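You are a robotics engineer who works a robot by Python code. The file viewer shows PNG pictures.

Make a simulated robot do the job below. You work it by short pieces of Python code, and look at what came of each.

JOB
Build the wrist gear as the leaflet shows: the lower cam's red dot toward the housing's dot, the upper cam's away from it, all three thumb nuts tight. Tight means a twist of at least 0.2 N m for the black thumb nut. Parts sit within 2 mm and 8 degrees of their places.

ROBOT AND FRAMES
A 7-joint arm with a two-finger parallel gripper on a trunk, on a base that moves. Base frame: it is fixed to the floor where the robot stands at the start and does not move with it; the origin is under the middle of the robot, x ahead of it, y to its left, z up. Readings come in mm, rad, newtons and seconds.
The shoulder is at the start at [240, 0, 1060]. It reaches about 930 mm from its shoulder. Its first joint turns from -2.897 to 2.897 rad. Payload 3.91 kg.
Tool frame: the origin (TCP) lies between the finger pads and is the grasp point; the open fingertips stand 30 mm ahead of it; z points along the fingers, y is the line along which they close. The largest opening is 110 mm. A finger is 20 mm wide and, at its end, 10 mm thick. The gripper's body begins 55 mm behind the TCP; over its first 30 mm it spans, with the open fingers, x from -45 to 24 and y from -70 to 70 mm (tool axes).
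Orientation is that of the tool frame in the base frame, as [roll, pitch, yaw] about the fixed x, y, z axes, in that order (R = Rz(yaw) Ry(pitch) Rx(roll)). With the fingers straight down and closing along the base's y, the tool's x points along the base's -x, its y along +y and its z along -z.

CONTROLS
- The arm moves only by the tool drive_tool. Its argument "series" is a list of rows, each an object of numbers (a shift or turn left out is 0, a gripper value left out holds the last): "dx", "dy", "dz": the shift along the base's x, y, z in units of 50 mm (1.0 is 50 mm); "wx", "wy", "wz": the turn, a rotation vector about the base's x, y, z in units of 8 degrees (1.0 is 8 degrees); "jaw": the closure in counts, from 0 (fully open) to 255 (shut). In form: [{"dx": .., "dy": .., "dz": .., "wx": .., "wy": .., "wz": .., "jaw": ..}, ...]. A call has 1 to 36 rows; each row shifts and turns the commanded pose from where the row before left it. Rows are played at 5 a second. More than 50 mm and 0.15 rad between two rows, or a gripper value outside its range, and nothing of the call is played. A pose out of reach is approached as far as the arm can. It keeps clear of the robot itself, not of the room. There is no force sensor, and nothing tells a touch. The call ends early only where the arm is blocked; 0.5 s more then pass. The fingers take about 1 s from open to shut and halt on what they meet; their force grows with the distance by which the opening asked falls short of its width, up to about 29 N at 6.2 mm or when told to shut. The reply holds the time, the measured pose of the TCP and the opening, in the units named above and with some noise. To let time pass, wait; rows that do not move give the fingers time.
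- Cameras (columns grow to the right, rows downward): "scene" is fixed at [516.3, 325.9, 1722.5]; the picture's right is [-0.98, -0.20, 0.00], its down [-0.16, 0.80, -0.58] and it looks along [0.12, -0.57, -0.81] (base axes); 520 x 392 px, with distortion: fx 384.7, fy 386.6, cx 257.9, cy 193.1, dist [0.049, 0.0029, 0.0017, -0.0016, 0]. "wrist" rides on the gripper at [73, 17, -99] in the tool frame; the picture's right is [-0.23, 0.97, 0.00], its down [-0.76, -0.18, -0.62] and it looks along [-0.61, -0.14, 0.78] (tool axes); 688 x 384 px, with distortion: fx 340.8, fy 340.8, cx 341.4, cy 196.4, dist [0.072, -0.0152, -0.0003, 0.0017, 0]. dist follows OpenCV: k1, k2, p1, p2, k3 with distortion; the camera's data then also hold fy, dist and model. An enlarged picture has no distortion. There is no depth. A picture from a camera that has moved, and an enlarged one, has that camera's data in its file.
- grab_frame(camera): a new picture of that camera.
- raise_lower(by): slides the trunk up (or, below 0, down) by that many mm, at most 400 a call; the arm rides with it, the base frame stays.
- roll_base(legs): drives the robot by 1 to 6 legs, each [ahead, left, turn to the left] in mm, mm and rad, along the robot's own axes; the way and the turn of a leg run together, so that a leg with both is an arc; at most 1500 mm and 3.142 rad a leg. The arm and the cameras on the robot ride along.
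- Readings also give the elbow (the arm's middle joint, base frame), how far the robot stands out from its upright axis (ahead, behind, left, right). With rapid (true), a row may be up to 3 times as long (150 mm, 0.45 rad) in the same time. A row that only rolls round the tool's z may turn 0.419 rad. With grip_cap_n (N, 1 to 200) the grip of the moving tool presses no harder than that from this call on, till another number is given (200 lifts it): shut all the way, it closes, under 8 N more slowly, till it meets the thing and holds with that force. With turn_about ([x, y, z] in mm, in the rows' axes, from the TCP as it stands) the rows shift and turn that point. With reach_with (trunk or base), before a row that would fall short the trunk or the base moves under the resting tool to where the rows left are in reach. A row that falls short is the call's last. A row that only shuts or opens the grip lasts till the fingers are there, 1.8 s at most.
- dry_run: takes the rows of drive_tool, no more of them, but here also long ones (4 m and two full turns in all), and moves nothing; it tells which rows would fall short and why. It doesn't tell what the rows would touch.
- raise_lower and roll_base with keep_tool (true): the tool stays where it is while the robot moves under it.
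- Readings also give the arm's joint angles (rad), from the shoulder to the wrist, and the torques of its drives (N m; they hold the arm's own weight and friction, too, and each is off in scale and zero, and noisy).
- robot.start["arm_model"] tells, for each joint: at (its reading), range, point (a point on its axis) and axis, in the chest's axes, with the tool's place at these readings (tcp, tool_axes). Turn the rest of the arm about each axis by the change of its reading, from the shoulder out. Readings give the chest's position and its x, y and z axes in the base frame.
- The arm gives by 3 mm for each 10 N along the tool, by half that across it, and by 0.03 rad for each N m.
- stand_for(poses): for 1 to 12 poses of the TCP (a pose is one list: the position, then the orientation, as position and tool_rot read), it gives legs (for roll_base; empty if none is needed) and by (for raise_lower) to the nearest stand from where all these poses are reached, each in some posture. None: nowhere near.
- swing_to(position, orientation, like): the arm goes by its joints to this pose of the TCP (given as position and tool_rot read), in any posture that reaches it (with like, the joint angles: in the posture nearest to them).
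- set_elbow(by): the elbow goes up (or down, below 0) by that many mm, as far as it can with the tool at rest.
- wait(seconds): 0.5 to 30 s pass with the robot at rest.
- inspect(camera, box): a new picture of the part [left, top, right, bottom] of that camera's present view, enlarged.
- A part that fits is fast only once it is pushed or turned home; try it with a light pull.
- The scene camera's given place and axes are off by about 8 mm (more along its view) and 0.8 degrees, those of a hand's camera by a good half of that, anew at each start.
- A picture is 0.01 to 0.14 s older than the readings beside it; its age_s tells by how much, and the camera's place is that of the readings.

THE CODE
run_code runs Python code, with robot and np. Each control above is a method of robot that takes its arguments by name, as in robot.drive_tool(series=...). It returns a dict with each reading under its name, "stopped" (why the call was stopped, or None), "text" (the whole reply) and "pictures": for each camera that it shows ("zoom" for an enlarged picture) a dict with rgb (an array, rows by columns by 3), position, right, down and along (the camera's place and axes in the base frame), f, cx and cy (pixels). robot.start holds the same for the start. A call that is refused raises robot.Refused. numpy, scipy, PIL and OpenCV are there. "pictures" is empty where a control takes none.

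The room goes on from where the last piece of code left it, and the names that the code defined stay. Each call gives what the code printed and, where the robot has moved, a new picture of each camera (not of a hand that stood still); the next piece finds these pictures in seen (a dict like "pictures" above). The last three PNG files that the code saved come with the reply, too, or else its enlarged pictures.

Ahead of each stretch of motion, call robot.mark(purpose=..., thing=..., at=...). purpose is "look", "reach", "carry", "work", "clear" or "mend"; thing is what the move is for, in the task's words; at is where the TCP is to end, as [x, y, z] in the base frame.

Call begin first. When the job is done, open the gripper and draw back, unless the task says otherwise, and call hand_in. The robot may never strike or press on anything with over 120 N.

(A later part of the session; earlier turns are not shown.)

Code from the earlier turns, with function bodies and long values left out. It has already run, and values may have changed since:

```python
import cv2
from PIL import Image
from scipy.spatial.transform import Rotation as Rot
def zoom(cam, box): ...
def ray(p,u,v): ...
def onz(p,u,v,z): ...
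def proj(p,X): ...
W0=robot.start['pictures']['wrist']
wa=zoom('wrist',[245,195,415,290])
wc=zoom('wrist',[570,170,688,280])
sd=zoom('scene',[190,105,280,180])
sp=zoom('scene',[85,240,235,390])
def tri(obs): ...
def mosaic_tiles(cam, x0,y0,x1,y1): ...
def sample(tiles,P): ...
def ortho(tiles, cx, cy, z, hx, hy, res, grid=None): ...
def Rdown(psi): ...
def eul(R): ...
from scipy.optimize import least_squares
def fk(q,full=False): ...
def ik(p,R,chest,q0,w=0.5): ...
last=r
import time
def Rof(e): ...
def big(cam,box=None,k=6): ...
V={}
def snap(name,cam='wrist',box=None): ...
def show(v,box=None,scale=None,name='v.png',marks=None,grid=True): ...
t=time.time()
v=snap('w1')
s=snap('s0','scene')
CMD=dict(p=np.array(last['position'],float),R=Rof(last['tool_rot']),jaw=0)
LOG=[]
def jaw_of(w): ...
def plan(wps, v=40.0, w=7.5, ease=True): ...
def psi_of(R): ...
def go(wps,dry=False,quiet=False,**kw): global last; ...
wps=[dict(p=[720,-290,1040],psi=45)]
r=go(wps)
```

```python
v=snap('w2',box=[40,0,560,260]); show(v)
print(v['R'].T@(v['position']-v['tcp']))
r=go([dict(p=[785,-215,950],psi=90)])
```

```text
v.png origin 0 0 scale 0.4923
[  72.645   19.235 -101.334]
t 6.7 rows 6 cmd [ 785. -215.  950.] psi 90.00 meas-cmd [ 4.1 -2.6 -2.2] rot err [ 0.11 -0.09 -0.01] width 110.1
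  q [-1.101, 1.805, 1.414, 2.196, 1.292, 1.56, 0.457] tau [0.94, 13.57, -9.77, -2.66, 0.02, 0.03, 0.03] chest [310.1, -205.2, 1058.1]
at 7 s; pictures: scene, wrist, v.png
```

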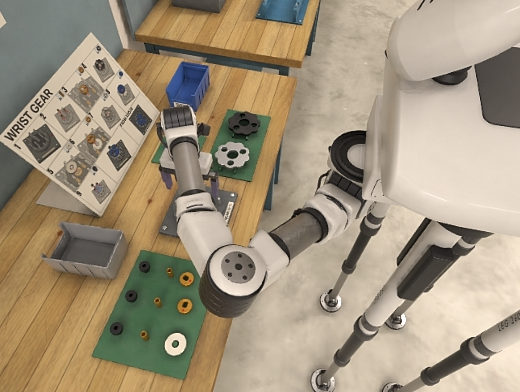

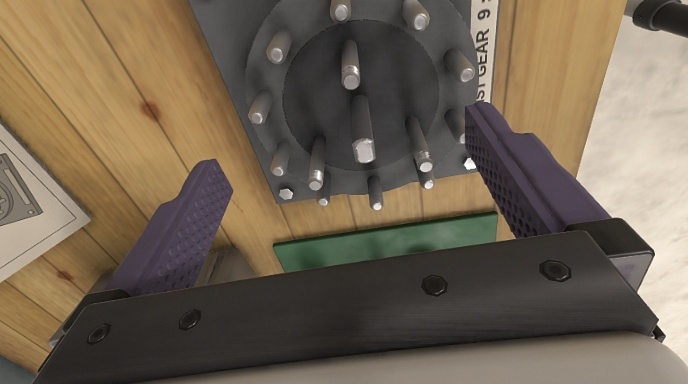

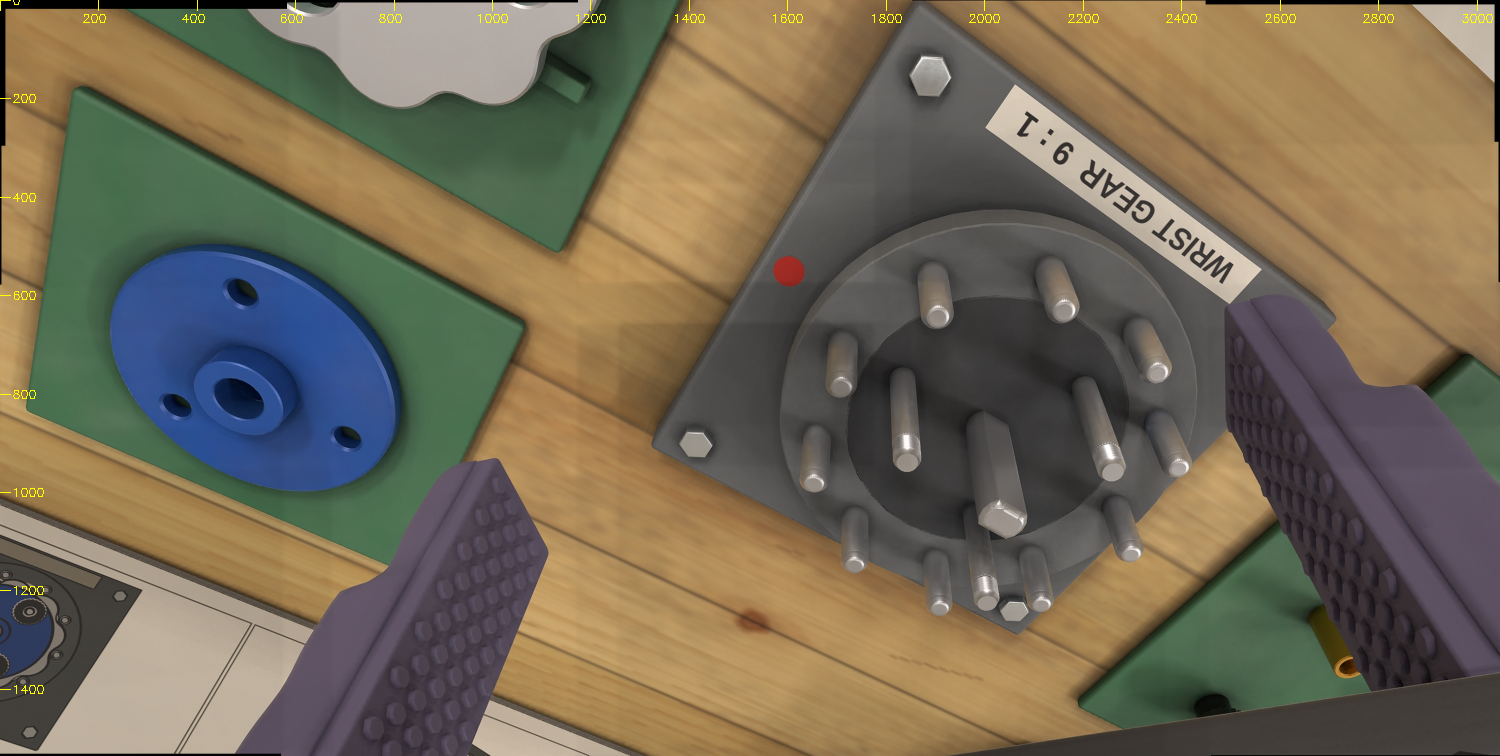

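```python
v=snap('w3',box=[120,0,560,270]); show(v)
print(v['R'].T@(v['position']-v['tcp']))
show(v,[700,0,2200,1300],name='v2.png')
```

```text
v.png origin 0 0 scale 0.5771
[ 73.806  17.628 -98.676]
v2.png origin 700 0 scale 0.8462
at 7 s; pictures: v.png, v2.png
```

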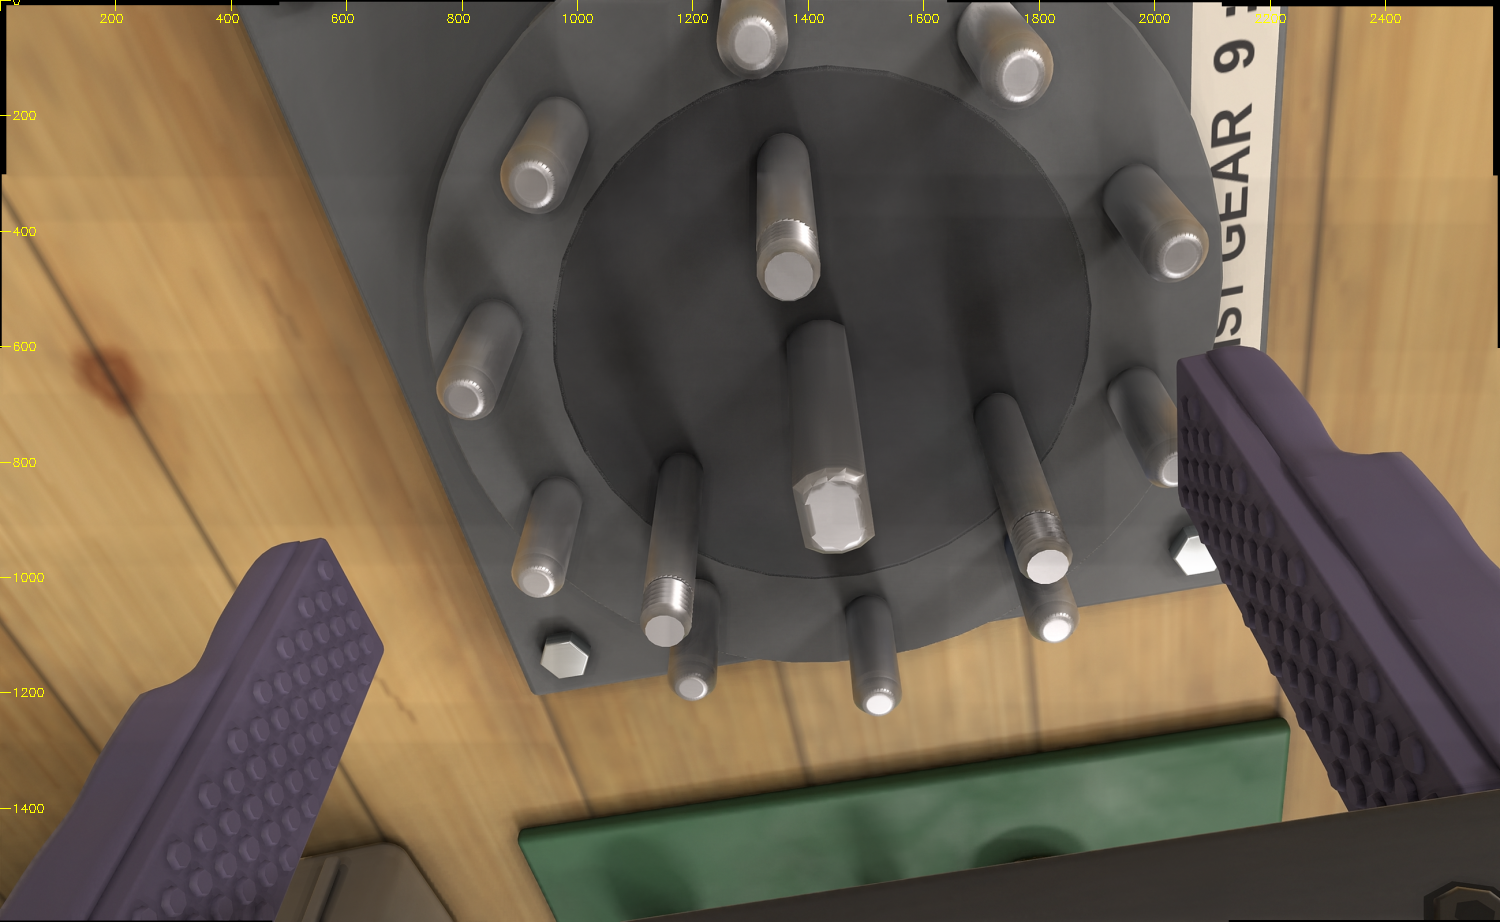

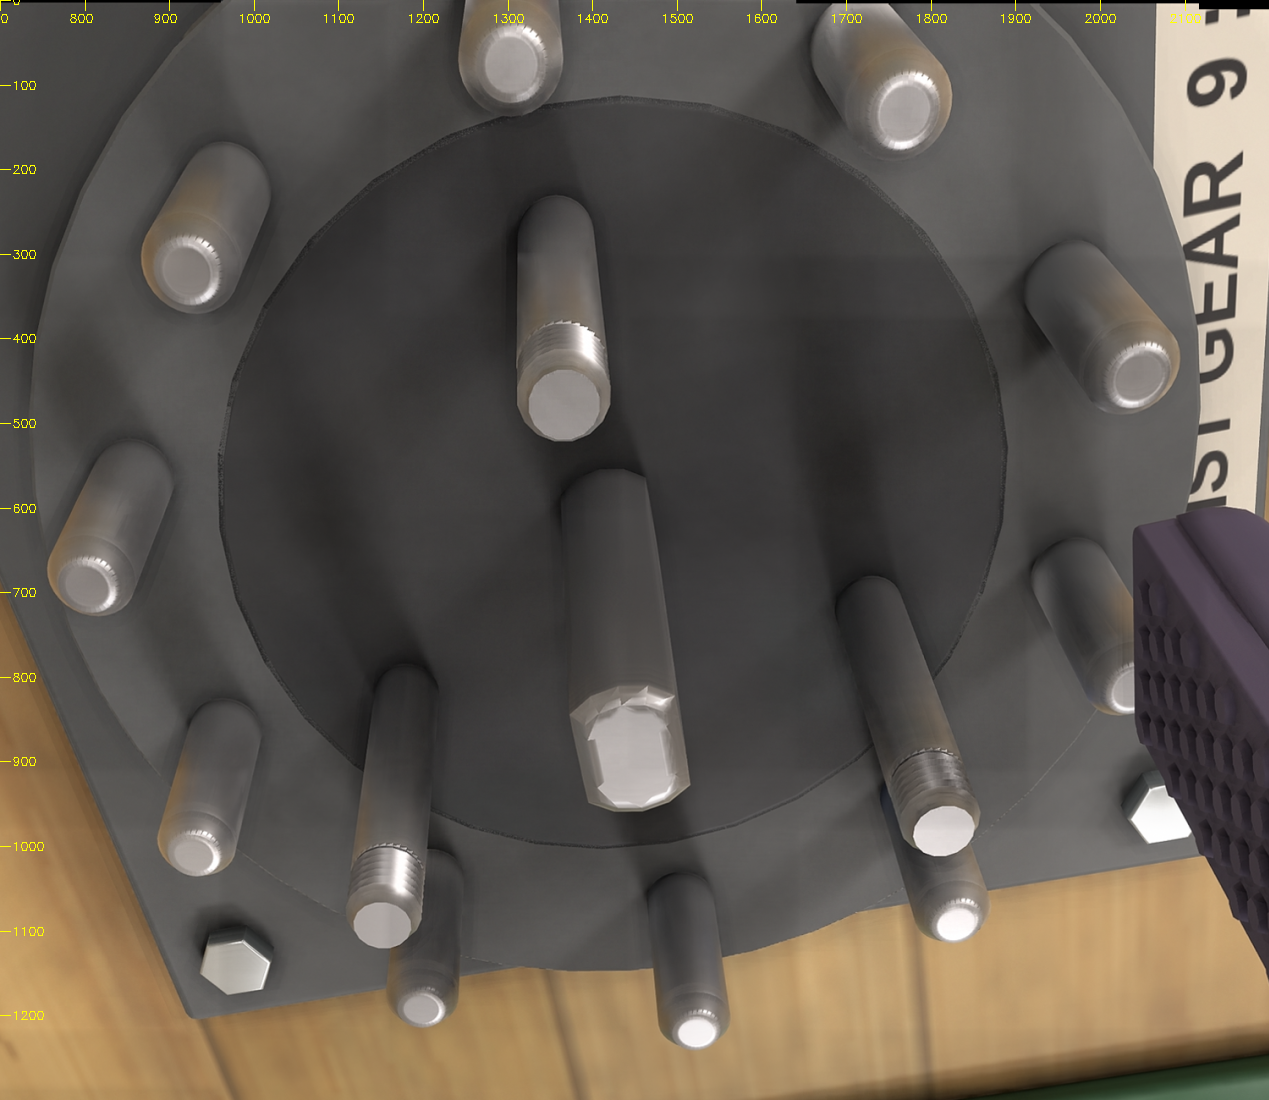

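```python
show(V['w2'],[1340,50,2600,1310],scale=1,name='a.png')
show(V['s0'],[570,530,1070,950],scale=2.6,name='b.png')
show(V['w1'],[3200,600,3968,1320],scale=1.5,name='c.png')
```

```text
a.png origin 1340 50 scale 1
b.png origin 570 530 scale 2.6
c.png origin 3200 600 scale 1.5
at 7 s; pictures: a.png, b.png, c.png
```

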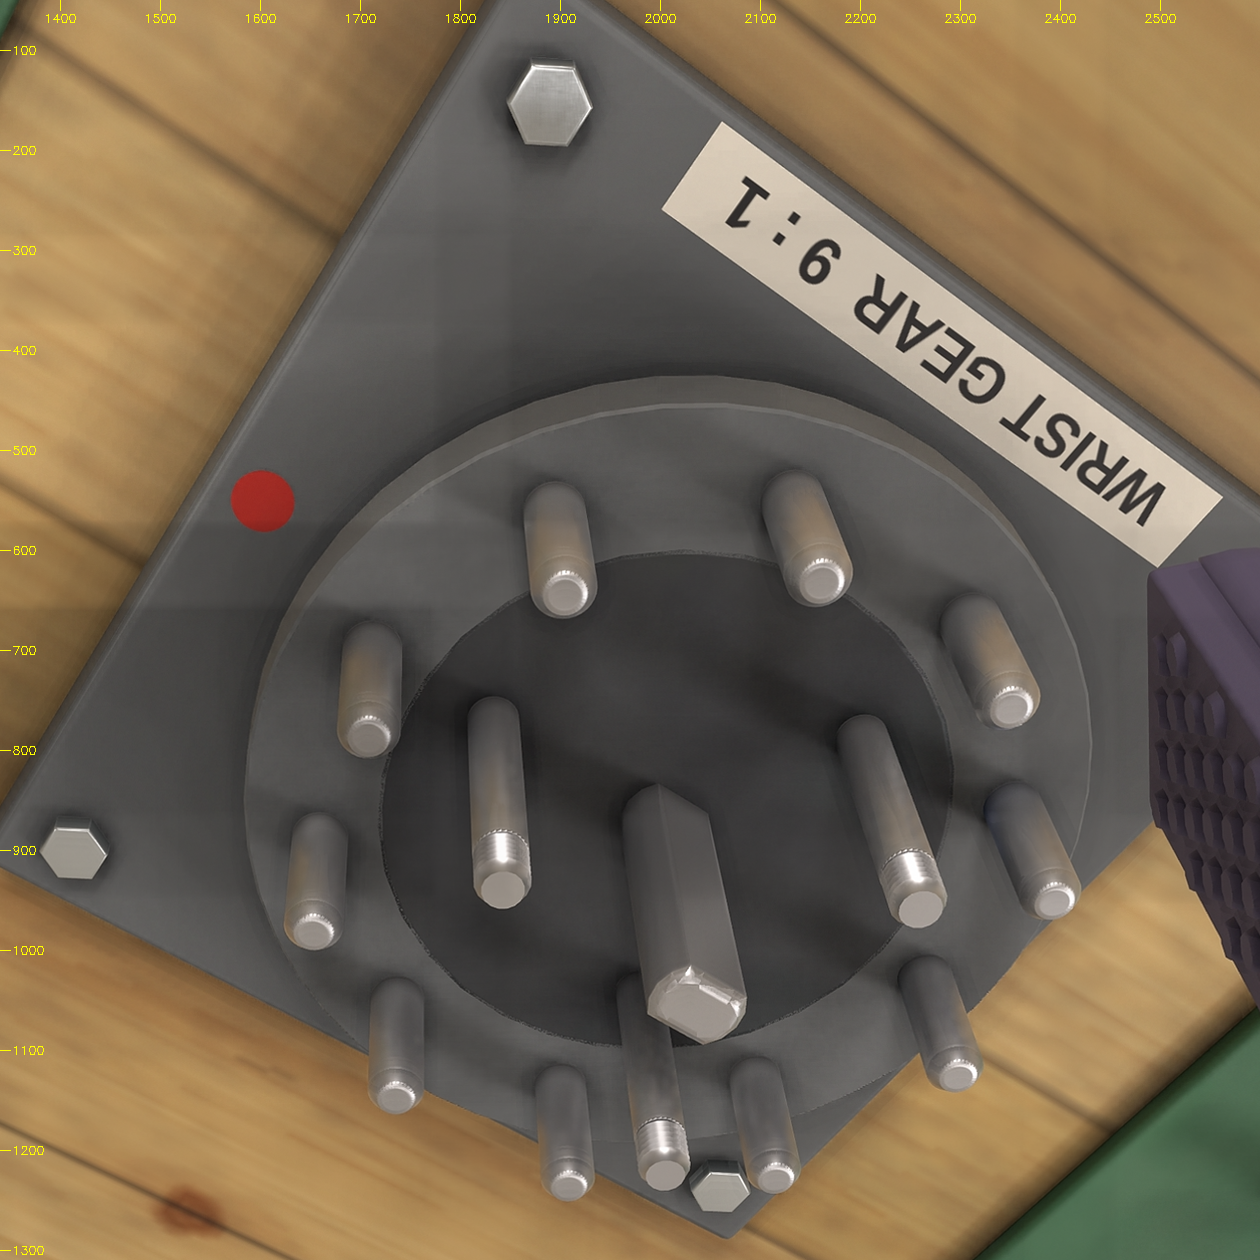

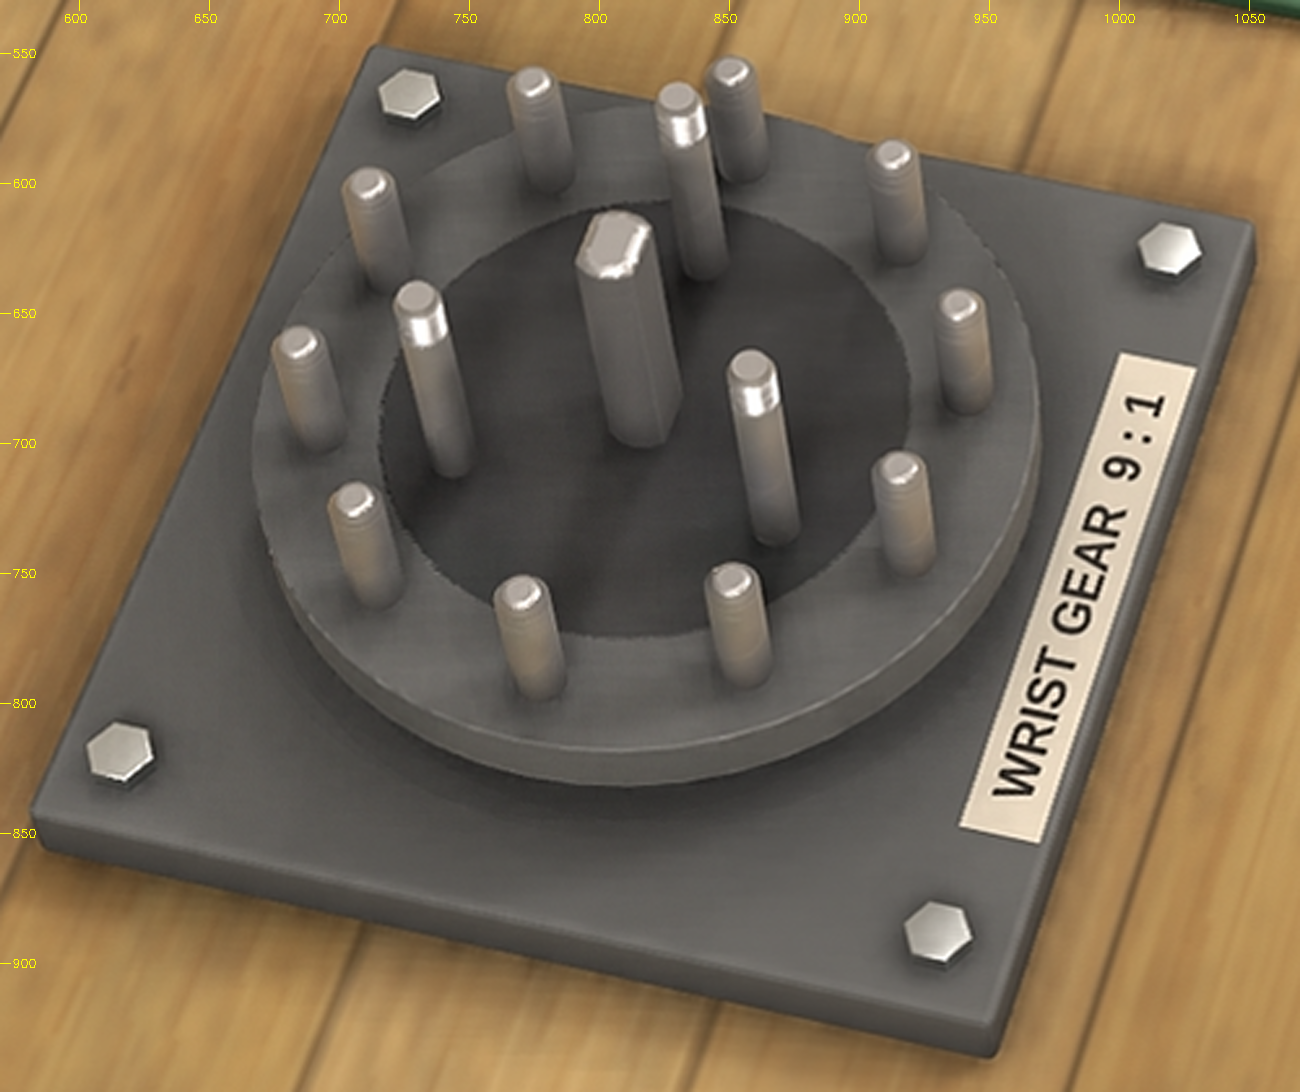

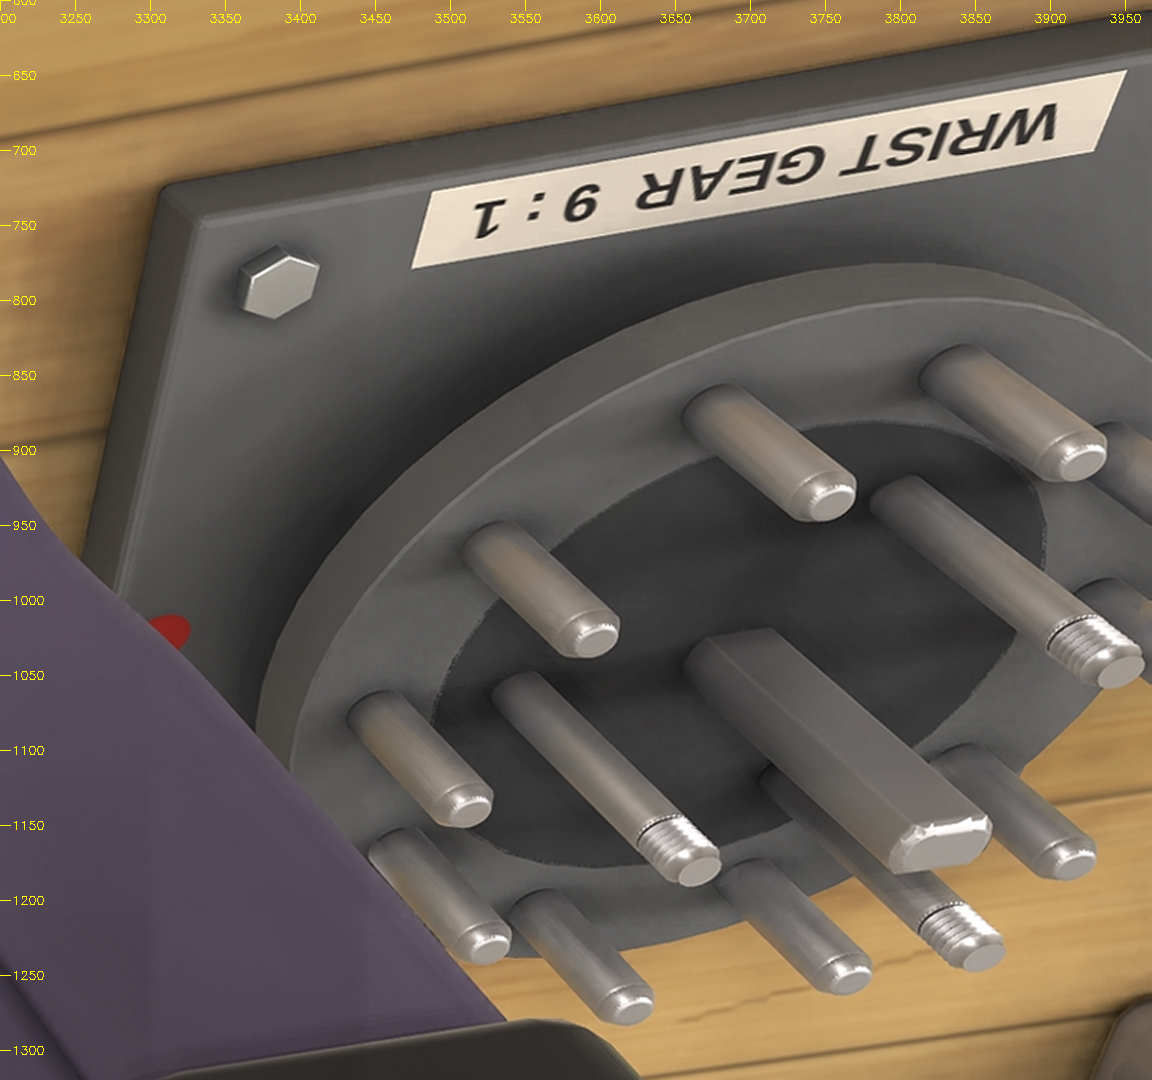

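```python
OBS={}
def add(view,org,sc,d):
    for k,(u,v) in d.items(): OBS.setdefault(view,{})[k]=np.array([org[0]+(u+.5)/sc-.5,org[1]+(v+.5)/sc-.5])
add('w3',(700,0),0.8462,dict(r0=(511,63),r1=(186,272),r2=(84,586),r3=(193,855),r4=(421,1008),r5=(697,1032),r6=(956,923),r8=(1141,374),r9=(903,112),o0=(564,404),o1=(382,925),o2=(944,830),sh=(633,754),bpp=(236,966)))
add('w2',(1340,50),1,dict(r0=(369,738),r1=(314,932),r2=(396,1098),r3=(569,1185),r4=(776,1178),r5=(958,1075),r6=(1054,901),r7=(1012,707),r8=(822,581),r9=(564,594),o0=(502,889),o1=(665,1175),o2=(921,909),sh=(699,1011),bmm=(550,105),bpm=(73,853),bpp=(720,1191),l0=(722,122),l1=(662,209),l2=(1223,497),l3=(1158,567)))
add('s0',(570,530),2.6,dict(r0=(729,70),r1=(532,81),r2=(369,182),r3=(297,340),r4=(354,496),r5=(521,590),r6=(732,578),r7=(901,465),r8=(959,303),r9=(892,153),o0=(678,98),o1=(417,297),o2=(751,365),sh=(615,239),bpm=(409,93),bmm=(1169,247),bpp=(120,750),bmp=(938,931),l0=(1197,368),l1=(1121,353),l2=(1040,843),l3=(960,825)))
add('w1',(3200,600),1.5,dict(r0=(469,808),r1=(488,947),r2=(632,1009),r3=(850,978),r4=(1074,863),r7=(1083,461),r8=(831,500),r9=(595,638),o0=(698,870),o1=(983,956),o2=(1120,672),sh=(944,848),bmm=(281,287),l0=(432,192),l1=(412,268),l2=(1127,70),l3=(1094,151)))
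HN=['x','y','yaw','Rr','zr','Ro','zo','zs','b','zb','zl','la','lb','lc','oyaw']
H0=np.array([790,-210,-92,55,860,33,880,882,73,825,822,80,66,50,0.])
def hpts(h):
    x,y,yaw,Rr,zr,Ro,zo,zs,b,zb,zl,la,lb,lc,oy=h
    L={}
    for k in range(10): a=np.radians(36*k); L['r%d'%k]=(Rr*np.cos(a),Rr*np.sin(a),zr)
    for k in range(3): a=np.radians(120*k+oy); L['o%d'%k]=(Ro*np.cos(a),Ro*np.sin(a),zo)
    L['sh']=(0,0,zs); L['bmm']=(b,-b,zb); L['bpm']=(b,b,zb); L['bpp']=(-b,b,zb); L['bmp']=(-b,-b,zb)
    L['l0']=(lc,-la,zl); L['l1']=(lc,-lb,zl); L['l2']=(-lc,-la,zl); L['l3']=(-lc,-lb,zl)
    R=Rot.from_euler('z',yaw,degrees=True).as_matrix()
    return {k:R@np.array(v)+[x,y,0] for k,v in L.items()}
def corr(v,d,e=None):
    # d: mount error in camera axes (t, rotvec in deg); e: pose error in base axes
    C=np.c_[v['right'],v['down'],v['along']]
    U,_,Vt=np.linalg.svd(C); C=U@Vt
    p=v['position']+C@d[:3]; C=C@Rot.from_rotvec(np.radians(d[3:6])).as_matrix()
    if e is not None:
        p=p+e[:3]; C=Rot.from_rotvec(np.radians(e[3:6])).as_matrix()@C
    o=dict(v); o.update(position=p,right=C[:,0],down=C[:,1],along=C[:,2]); return o
FREE0={}
def ba(sp=0.6,sr=0.06,verbose=True):
    global HP,DW,DS,EV,FP,COV
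    views=list(OBS); wv=[k for k in views if V[k]['cam']=='wrist']
    hk=hpts(H0); fk_=sorted({k for v in OBS.values() for k in v if k not in hk and sum(k in u for u in OBS.values())>1})
    X0=[FREE0[k] if k in FREE0 else tri([(V[n],*OBS[n][k]) for n in views if k in OBS[n]])[0] for k in fk_]
    nh=len(H0)
    x0=np.r_[H0,np.zeros(12+6*len(wv)),np.ravel(X0)]
    def un(x): return x[:nh],x[nh:nh+6],x[nh+6:nh+12],{k:x[nh+12+6*i:nh+18+6*i] for i,k in enumerate(wv)},{k:x[nh+12+6*len(wv)+3*i:nh+15+6*len(wv)+3*i] for i,k in enumerate(fk_)}
    def f(x,rep=False):
        h,dw,ds,ev,fp=un(x); P=hpts(h); P.update(fp); res=[]
        for n in views:
            c=corr(V[n],dw,ev[n]) if n in ev else corr(V[n],ds)
            ks=[k for k in OBS[n] if k in P]
            e=proj(c,np.array([P[k] for k in ks]))-np.array([OBS[n][k] for k in ks])
            if rep: print(n,'rms px %.2f'%np.sqrt((e**2).mean()),'worst',ks[int(np.abs(e).max(1).argmax())],np.abs(e).max().round(1),ev[n].round(2) if n in ev else '')
            res.append(e.ravel()/(1.0 if n in ev else 0.4))
        res+= [dw/np.array([3,3,4,.4,.4,.4]),ds/np.array([6,6,10,.6,.6,.6])]+[ev[k]/np.array([sp]*3+[sr]*3) for k in wv]
        return np.concatenate(res)
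    s=least_squares(f,x0,loss='soft_l1',f_scale=2.5,x_scale='jac')
    HP,DW,DS,EV,FP=un(s.x); COV=np.linalg.inv(s.jac.T@s.jac); sd=np.sqrt(np.diag(COV))
    if verbose:
        f(s.x,True); print({k:round(float(a),2) for k,a in zip(HN,HP)}); print('sd',sd[:nh].round(2))
        print('DW',DW,sd[nh:nh+6].round(2)); print('DS',DS); print({k:a.round(1).tolist() for k,a in FP.items()})
ba()
def cv(n): return corr(V[n],DW,EV.get(n)) if V[n]['cam']=='wrist' else corr(V[n],DS)
```

```text
w3 rms px 1.33 worst sh 3.1 [ 0.19 -0.11  0.54 -0.02 -0.02 -0.04]
w2 rms px 0.61 worst sh 1.7 [-0.26  0.17 -0.84  0.02  0.02  0.01]
s0 rms px 0.36 worst r4 0.9 
w1 rms px 0.70 worst r0 1.9 [ 0.03 -0.08  0.27 -0.01 -0.03  0.03]
{'x': 779.48, 'y': -211.29, 'yaw': -91.19, 'Rr': 55.08, 'zr': 887.79, 'Ro': 33.06, 'zo': 908.16, 'zs': 911.1, 'b': 72.05, 'zb': 835.95, 'zl': 832.62, 'la': 82.97, 'lb': 69.05, 'lc': 50.02, 'oyaw': -0.0}
sd [1.21 1.26 0.21 0.19 3.82 0.12 3.8  3.8  0.25 3.87 3.87 0.29 0.25 0.17 0.07]
DW [ 0.04  -2.33  -6.119 -0.31  -0.132 -0.059] [1.16 2.37 3.05 0.06 0.14 0.17]
DS [-3.707  2.93   7.042  0.564  0.617 -1.065]
{}
at 7 s; pictures: none, as the robot has not moved
```

```python
def toolcam(v,d=None):
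    # the wrist camera in the tool frame
    o=dict(v); C=CT; o.update(position=PT_,right=C[:,0],down=C[:,1],along=C[:,2]); return corr(o,DW if d is None else d)
L=[(W0,np.array(robot.start['position']),Rof(robot.start['tool_rot']))]+[(V[k],V[k]['tcp'],V[k]['R']) for k in ('w1','w2','w3')]
pp=np.array([R.T@(p['position']-tc) for p,tc,R in L]); print(pp,pp.mean(0))
CC=np.array([R.T@np.c_[p['right'],p['down'],p['along']] for p,tc,R in L]); U,_,Vt=np.linalg.svd(CC.mean(0)); CT=U@Vt; print(CT.T.round(4).tolist())
PT_=np.array([73.,17.3,-99.3])
tc=toolcam(V['w3'])
P=np.array([[x,y,z] for x in (-10,10) for y in (-55,55) for z in (30,20,10,0)])
show(V['w3'],[200,850,800,1450],scale=1.8,name='a.png',marks=[proj(tc,P),(proj(toolcam(V['w3'],np.zeros(6)),P),(255,0,0))])
show(V['w3'],[1950,520,2550,1120],scale=1.8,name='b.png',marks=[proj(tc,P),(proj(toolcam(V['w3'],np.zeros(6)),P),(255,0,0))])
```

```text
[[  73.89    17.803  -99.663]
 [  71.731   18.844  -99.161]
 [  72.645   19.235 -101.334]
 [  73.806   17.628  -98.676]] [ 73.018  18.377 -99.709]
[[-0.2265, 0.974, 0.0001], [-0.7623, -0.1772, -0.6225], [-0.6063, -0.141, 0.7826]]
a.png origin 200 850 scale 1.8
b.png origin 1950 520 scale 1.8
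at 7 s; pictures: a.png, b.png
```

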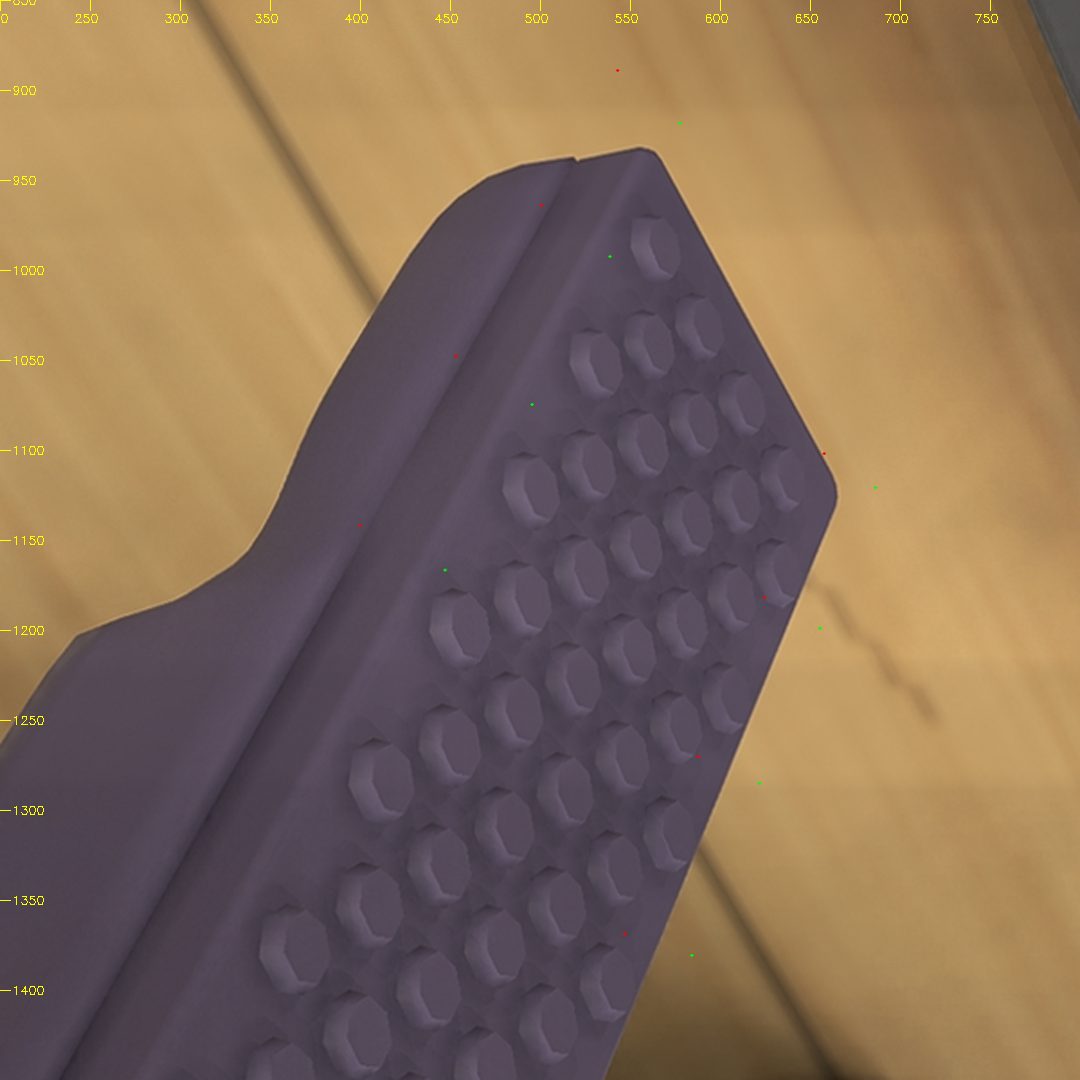

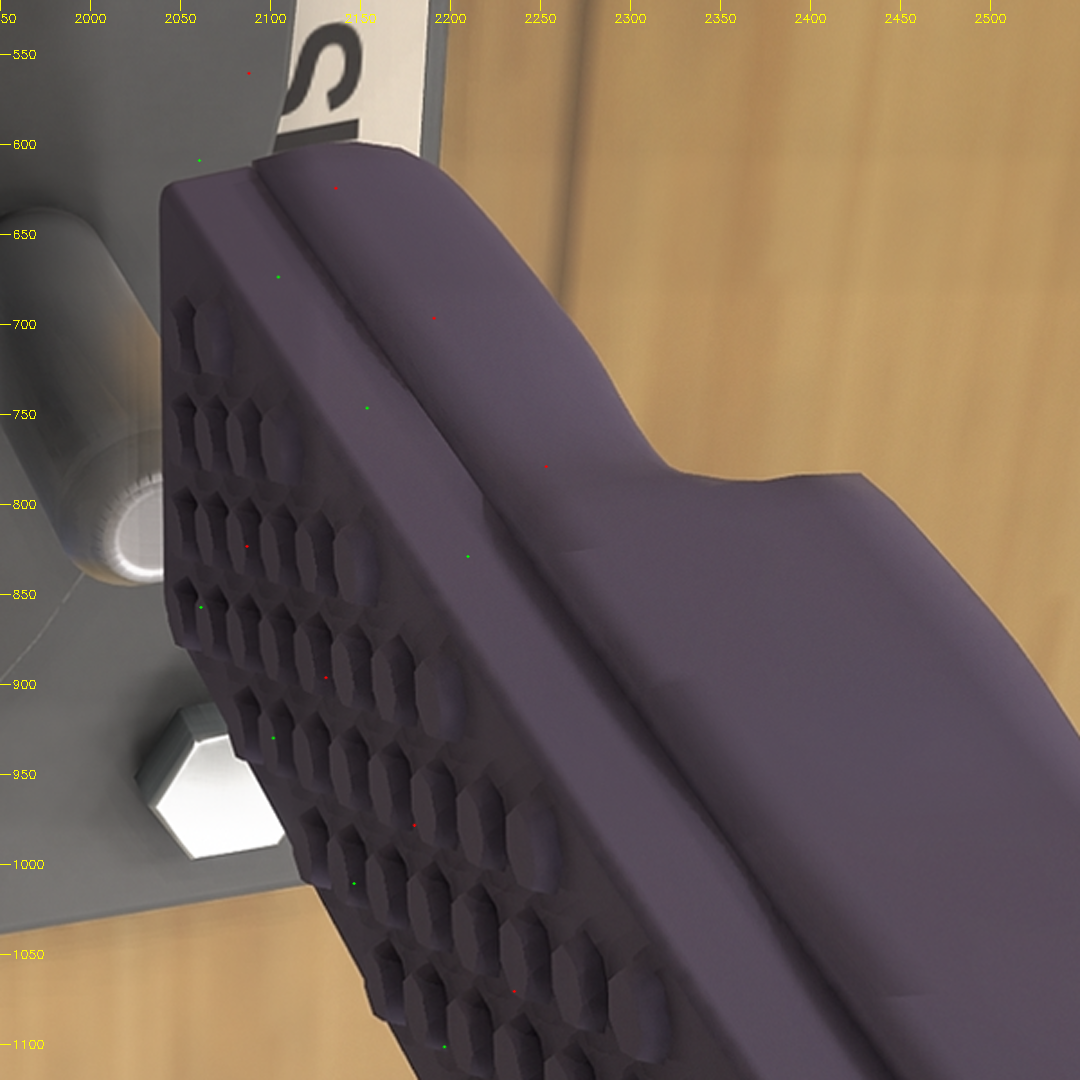

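```python
PT_=np.array([73.,17.4,-99.4])
FOBS=[] # (view, tool point function, pixel)
def px(org,sc,u,v): return np.array([org[0]+(u+.5)/sc-.5,org[1]+(v+.5)/sc-.5])
FOBS=[('w3',(10,-1),px((200,850),1.8,655,145)),('w3',(-10,-1),px((200,850),1.8,841,492)),('w3',(10,1),px((1950,520),1.8,159,186)),('w3',(-10,1),px((1950,520),1.8,164,625))]
def ba(sp=0.6,sr=0.06,verbose=True):
    global HP,DW,DS,EV,FP,COV,FG
    views=list(OBS); wv=[k for k in views if V[k]['cam']=='wrist']
    hk=hpts(H0); fk_=sorted({k for v in OBS.values() for k in v if k not in hk and sum(k in u for u in OBS.values())>1})
    X0=[tri([(V[n],*OBS[n][k]) for n in views if k in OBS[n]])[0] for k in fk_]
    nh=len(H0)
    x0=np.r_[H0,np.zeros(12+6*len(wv)),np.ravel(X0),0.7,10]
    def un(x): return x[:nh],x[nh:nh+6],x[nh+6:nh+12],{k:x[nh+12+6*i:nh+18+6*i] for i,k in enumerate(wv)},{k:x[nh+12+6*len(wv)+3*i:nh+15+6*len(wv)+3*i] for i,k in enumerate(fk_)},x[-2:]
    def f(x,rep=False):
        h,dw,ds,ev,fp,fg=un(x); P=hpts(h); P.update(fp); res=[]
        for n in views:
            c=corr(V[n],dw,ev[n]) if n in ev else corr(V[n],ds)
            ks=[k for k in OBS[n] if k in P]
            if not ks: continue
            e=proj(c,np.array([P[k] for k in ks]))-np.array([OBS[n][k] for k in ks])
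            if rep: print(n,'rms px %.2f'%np.sqrt((e**2).mean()),'worst',ks[int(np.abs(e).max(1).argmax())],np.abs(e).max().round(1),ev[n].round(2) if n in ev else '')
            res.append(e.ravel()/(1.0 if n in ev else 0.5))
        for n,(a,s),uv in FOBS:
            e=proj(toolcam(V[n],dw),np.array([a/10*fg[1],s*(V[n]['width']/2+fg[0]),30]))-uv
            if rep: print('finger',n,a,s,e.round(1))
            res.append(e/2.5)
        res+= [[(fg[0]-.7)/.5,(fg[1]-10)/.3],[(h[3]-55)/.05],dw/np.array([3,3,4,.4,.4,.4]),ds/np.array([6,6,10,.6,.6,.6])]+[ev[k]/np.array([sp]*3+[sr]*3) for k in wv]
        return np.concatenate(res)
    s=least_squares(f,x0,loss='soft_l1',f_scale=2.5,x_scale='jac')
    HP,DW,DS,EV,FP,FG=un(s.x); COV=np.linalg.inv(s.jac.T@s.jac); sd=np.sqrt(np.diag(COV))
    if verbose:
        f(s.x,True); print({k:round(float(a),2) for k,a in zip(HN,HP)}); print('sd',sd[:nh].round(2))
        print('DW',DW,sd[nh:nh+6].round(2)); print('DS',DS,'FG',FG); print({k:a.round(1).tolist() for k,a in FP.items()})
ba()
cs=lambda p:corr(p,DS); cw=lambda p:corr(p,DW)
print('dot',tri([(cs(sp),319,185),(cw(wc),497,170)]))
print('bush',tri([(cs(sp),216,245),(cw(wc),647,262)]))
print('nut',tri([(cs(sp),144,229),(cw(wc),592,337)]))
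print('silverhole',tri([(cs(sd),301,241),(cw(wa),452,247)]))
print('matc1',tri([(cs(sd),448,61),(cw(wa),43,202)]))
show(V['s0'],[420,1000,840,1560],scale=2,name='a.png')
```

```text
w3 rms px 1.31 worst sh 3.0 [ 0.16  0.63  0.69 -0.01 -0.01 -0.04]
w2 rms px 0.62 worst sh 1.8 [-0.15 -0.11 -0.9   0.02  0.02 -0.01]
s0 rms px 0.37 worst r4 0.9 
w1 rms px 0.69 worst r0 1.9 [-0.03 -0.5   0.19 -0.03 -0.03  0.02]
finger w3 10 -1 [-1.5 -0.8]
finger w3 -10 -1 [1.9 2.7]
finger w3 10 1 [0.4 0.4]
finger w3 -10 1 [ 0.1 -2.8]
{'x': 777.95, 'y': -211.23, 'yaw': -91.17, 'Rr': 54.99, 'zr': 888.23, 'Ro': 33.0, 'zo': 908.57, 'zs': 911.47, 'b': 71.9, 'zb': 836.48, 'zl': 833.15, 'la': 82.77, 'lb': 68.89, 'lc': 49.9, 'oyaw': -0.01}
sd [0.54 0.6  0.1  0.05 1.12 0.05 1.11 1.12 0.09 1.17 1.14 0.13 0.12 0.08 0.07]
DW [ 1.359 -3.01  -6.651 -0.309 -0.137 -0.094] [0.24 0.24 1.14 0.06 0.08 0.07]
DS [-2.138  2.799  8.503  0.555  0.595 -1.077] FG [0.06  9.773]
{}
dot (array([734.187,  56.08 , 834.746]), [0.1, 0.1])
bush (array([795.032, 127.935, 855.36 ]), [0.07, 0.07])
nut (array([859.673, 127.102, 850.134]), [0.07, 0.07])
silverhole (array([ 710.513, -438.88 ,  845.655]), [0.16, 0.16])
matc1 (array([ 659.516, -627.316,  824.579]), [0.42, 0.42])
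a.png origin 420 1000 scale 2
at 7 s; pictures: a.png
```

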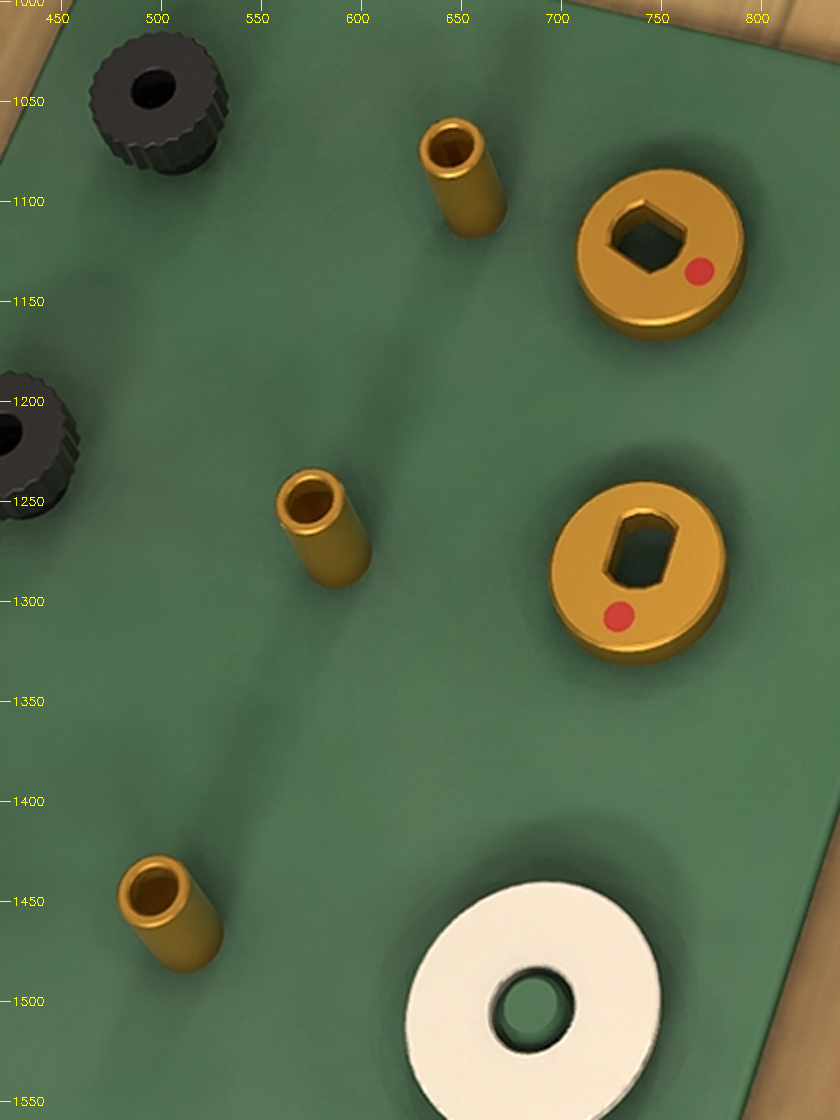

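```python
c=cv('s0')
B=[onz(c,*px((420,1000),2,*uv),855.4) for uv in [(452,147),(310,500),(154,890)]]
print(B)
def circ(c,r,z=None,n=60,a0=0,a1=360):
    a=np.radians(np.linspace(a0,a1,n,endpoint=(a1-a0)<360)); return np.c_[c[0]+r*np.cos(a),c[1]+r*np.sin(a),np.full(n,c[2] if z is None else z)]
from scipy.ndimage import map_coordinates
def edgefit(views,model,x0,rng=6,iters=3,pol=0,sig=1.0,verbose=False,minedge=2.0):
    # model(x, i) -> (points Nx3, points nudged outward Nx3) for view i; fits to the nearest strong edges
    x=np.array(x0,float)
    G=[cv2.GaussianBlur(v['rgb'].astype(np.float32),(0,0),sig) for v in views]
    for it in range(iters):
        data=[]
        for i,v in enumerate(views):
            P,Q=model(x,i); a=proj(v,P); n=proj(v,Q)-a
            t=np.gradient(a,axis=0); nn=np.c_[t[:,1],-t[:,0]]; nn/=np.linalg.norm(nn,axis=1)[:,None]+1e-9; nn*=np.sign((nn*n).sum(1))[:,None]
            rr=max(2.5,rng/(1.6**it)); s=np.arange(-rr,rr+.01,.25)
            U=a[:,None]+s[None,:,None]*nn[:,None]
            I=np.stack([map_coordinates(G[i][...,ch],[U[...,1],U[...,0]],order=1,mode='nearest') for ch in range(3)],-1)
            D=np.gradient(I,axis=1)*4
            E=np.linalg.norm(D,axis=2)/1.732 if pol==0 else (pol(D) if callable(pol) else pol*D.mean(2))
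            k=E.argmax(1); e=E.max(1); ok=(k>0)&(k<len(s)-1)&(e>minedge)&(a[:,0]>8)&(a[:,1]>8)&(a[:,0]<v['rgb'].shape[1]-8)&(a[:,1]<v['rgb'].shape[0]-8)
            data.append((a+s[k][:,None]*nn,nn,ok))
        def f(x): return np.concatenate([(((proj(v,model(x,i)[0])-d[0])*d[1]).sum(1))[d[2]] for i,(v,d) in enumerate(zip(views,data))])
        r=least_squares(f,x,loss='cauchy',f_scale=0.7,x_scale='jac'); x=r.x
    if verbose: print('fit',x.round(2),'n',len(r.fun),'med px %.2f'%np.median(np.abs(r.fun)))
    return x
HC=HP[:2].copy(); HY=HP[2]
vs=[cv('w2'),cv('w3'),cv('s0'),cv('w1')]
for z0 in (846,852,858):
    x=edgefit(vs,lambda x,i:(circ(HC,x[0],x[1],200),circ(HC,x[0]+1,x[1],200)),[45,z0],rng=25,iters=5,pol=1,verbose=True,minedge=1)
show(V['w2'],[1500,380,2500,1310],scale=1.2,name='a.png',marks=[proj(vs[0],circ(HC,x[0],x[1],100))]+[(proj(vs[0],circ(hpts(HP)[k],4,x[1],20)),(255,0,0)) for k in ('o0','o1','o2','r0','r9','r8')])
```

```text
[array([791.623, -21.402, 855.4  ]), array([793.275,  53.442, 855.4  ]), array([794.774, 128.372, 855.4  ])]
fit [ 45.19 845.75] n 178 med px 2.04
fit [ 45.4  860.81] n 666 med px 0.64
fit [ 45.4  860.81] n 666 med px 0.64
a.png origin 1500 380 scale 1.2
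at 7 s; pictures: a.png
```

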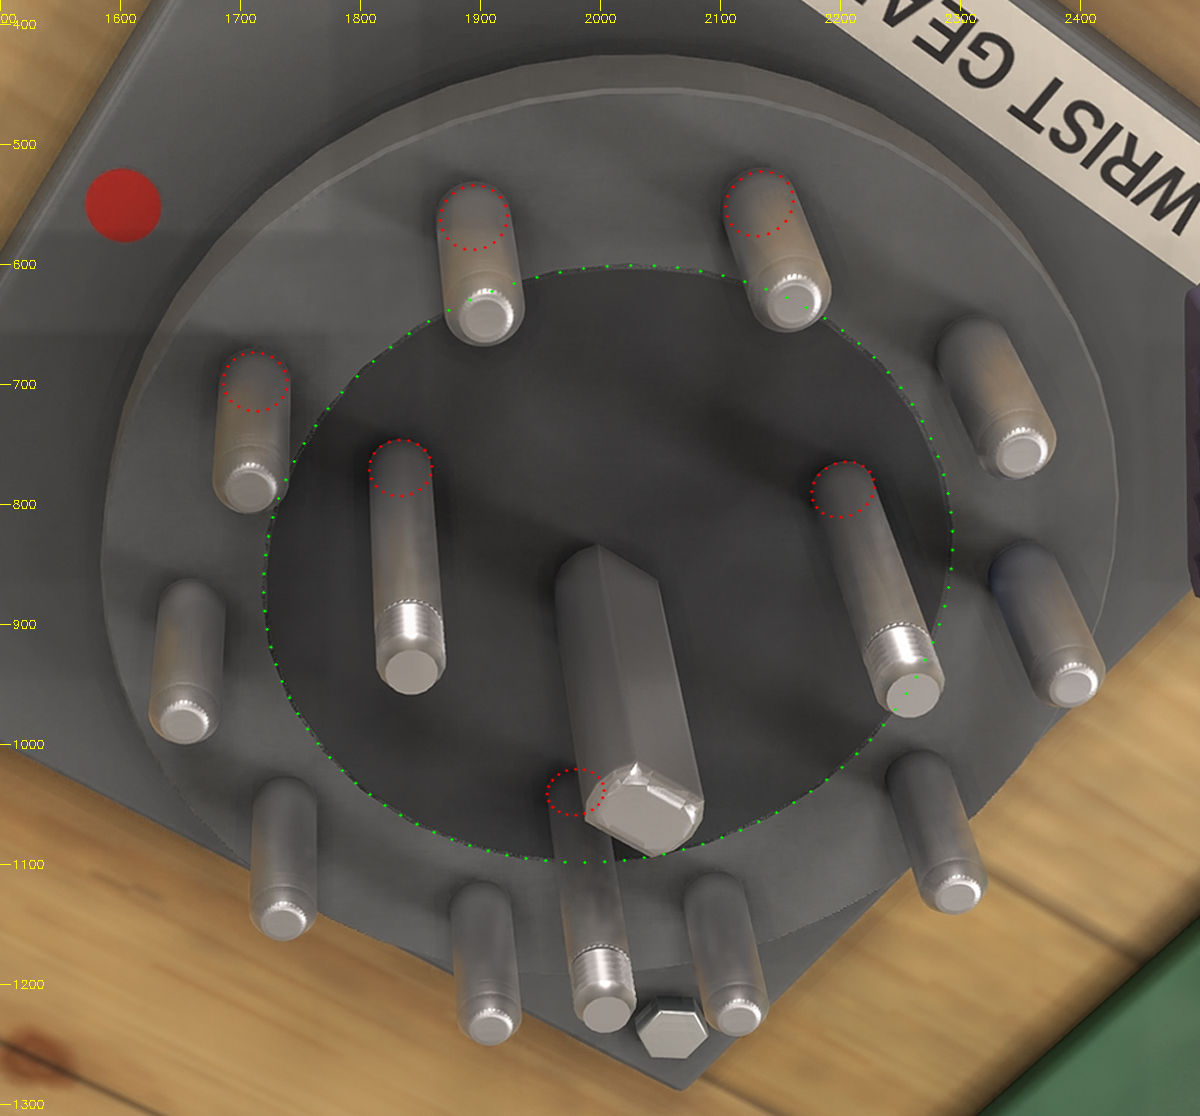

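```python
ZF=860.8
def tcp_of(c):
    t=toolcam(c); Ct=np.c_[t['right'],t['down'],t['along']]; C=np.c_[c['right'],c['down'],c['along']]
    R=C@Ct.T; return c['position']-R@t['position'],R
for n in ('w1','w2','w3'):
    p,R=tcp_of(cv(n)); print(n,p,V[n]['tcp'],np.degrees(Rot.from_matrix(R@Rdown(psi_of(R)).T).as_rotvec()),psi_of(R))
p,R=tcp_of(cv('w3')); CMD['p']=p.copy()
robot.mark(purpose='reach', thing='first brass bush', at=[791.6,-21.4,871])
r=go([dict(p=[790,-140,948],psi=89,open=30),dict(p=[791.6,-40,915]),dict(p=[791.6,-21.4,900],v=20)])
```

```text
w1 [ 470.884 -577.437 1175.643] [ 469.7 -578.2 1175.7] [-0.022 -0.035 -0.   ] -0.15495126139153526
w2 [ 725.144 -291.738 1040.078] [ 726.5 -293.3 1039.1] [0.147 0.017 0.   ] 45.00371065251247
w3 [ 788.923 -217.627  947.857] [ 789.1 -217.6  947.8] [ 0.199 -0.041 -0.   ] 90.00888898820583
t 8.5 rows 7 cmd [791.6 -21.4 900. ] psi 89.00 meas-cmd [1.6 1.9 3.1] rot err [-0.11  0.04 -0.1 ] width 30.0
  q [-1.494, 1.679, 1.499, 2.07, 1.442, 1.58, 1.009] tau [1.47, 14.67, -10.26, -1.37, 0.0, -0.03, -0.05] chest [310.2, -205.2, 1058.1]
at 9 s; pictures: scene, wrist
```

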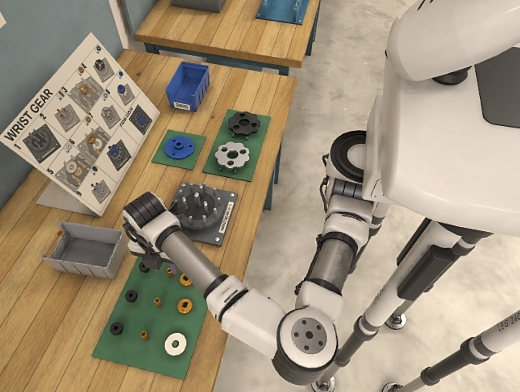

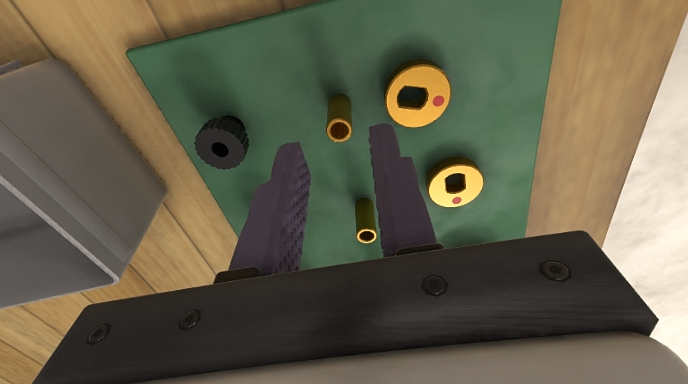

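```python
v=snap('w4',box=[180,50,500,260]); show(v,name='a.png')
show(v,[500,350,1450,1150],scale=1.4,name='b.png')
```

```text
a.png origin 0 0 scale 0.7866
b.png origin 500 350 scale 1.4
at 9 s; pictures: a.png, b.png
```

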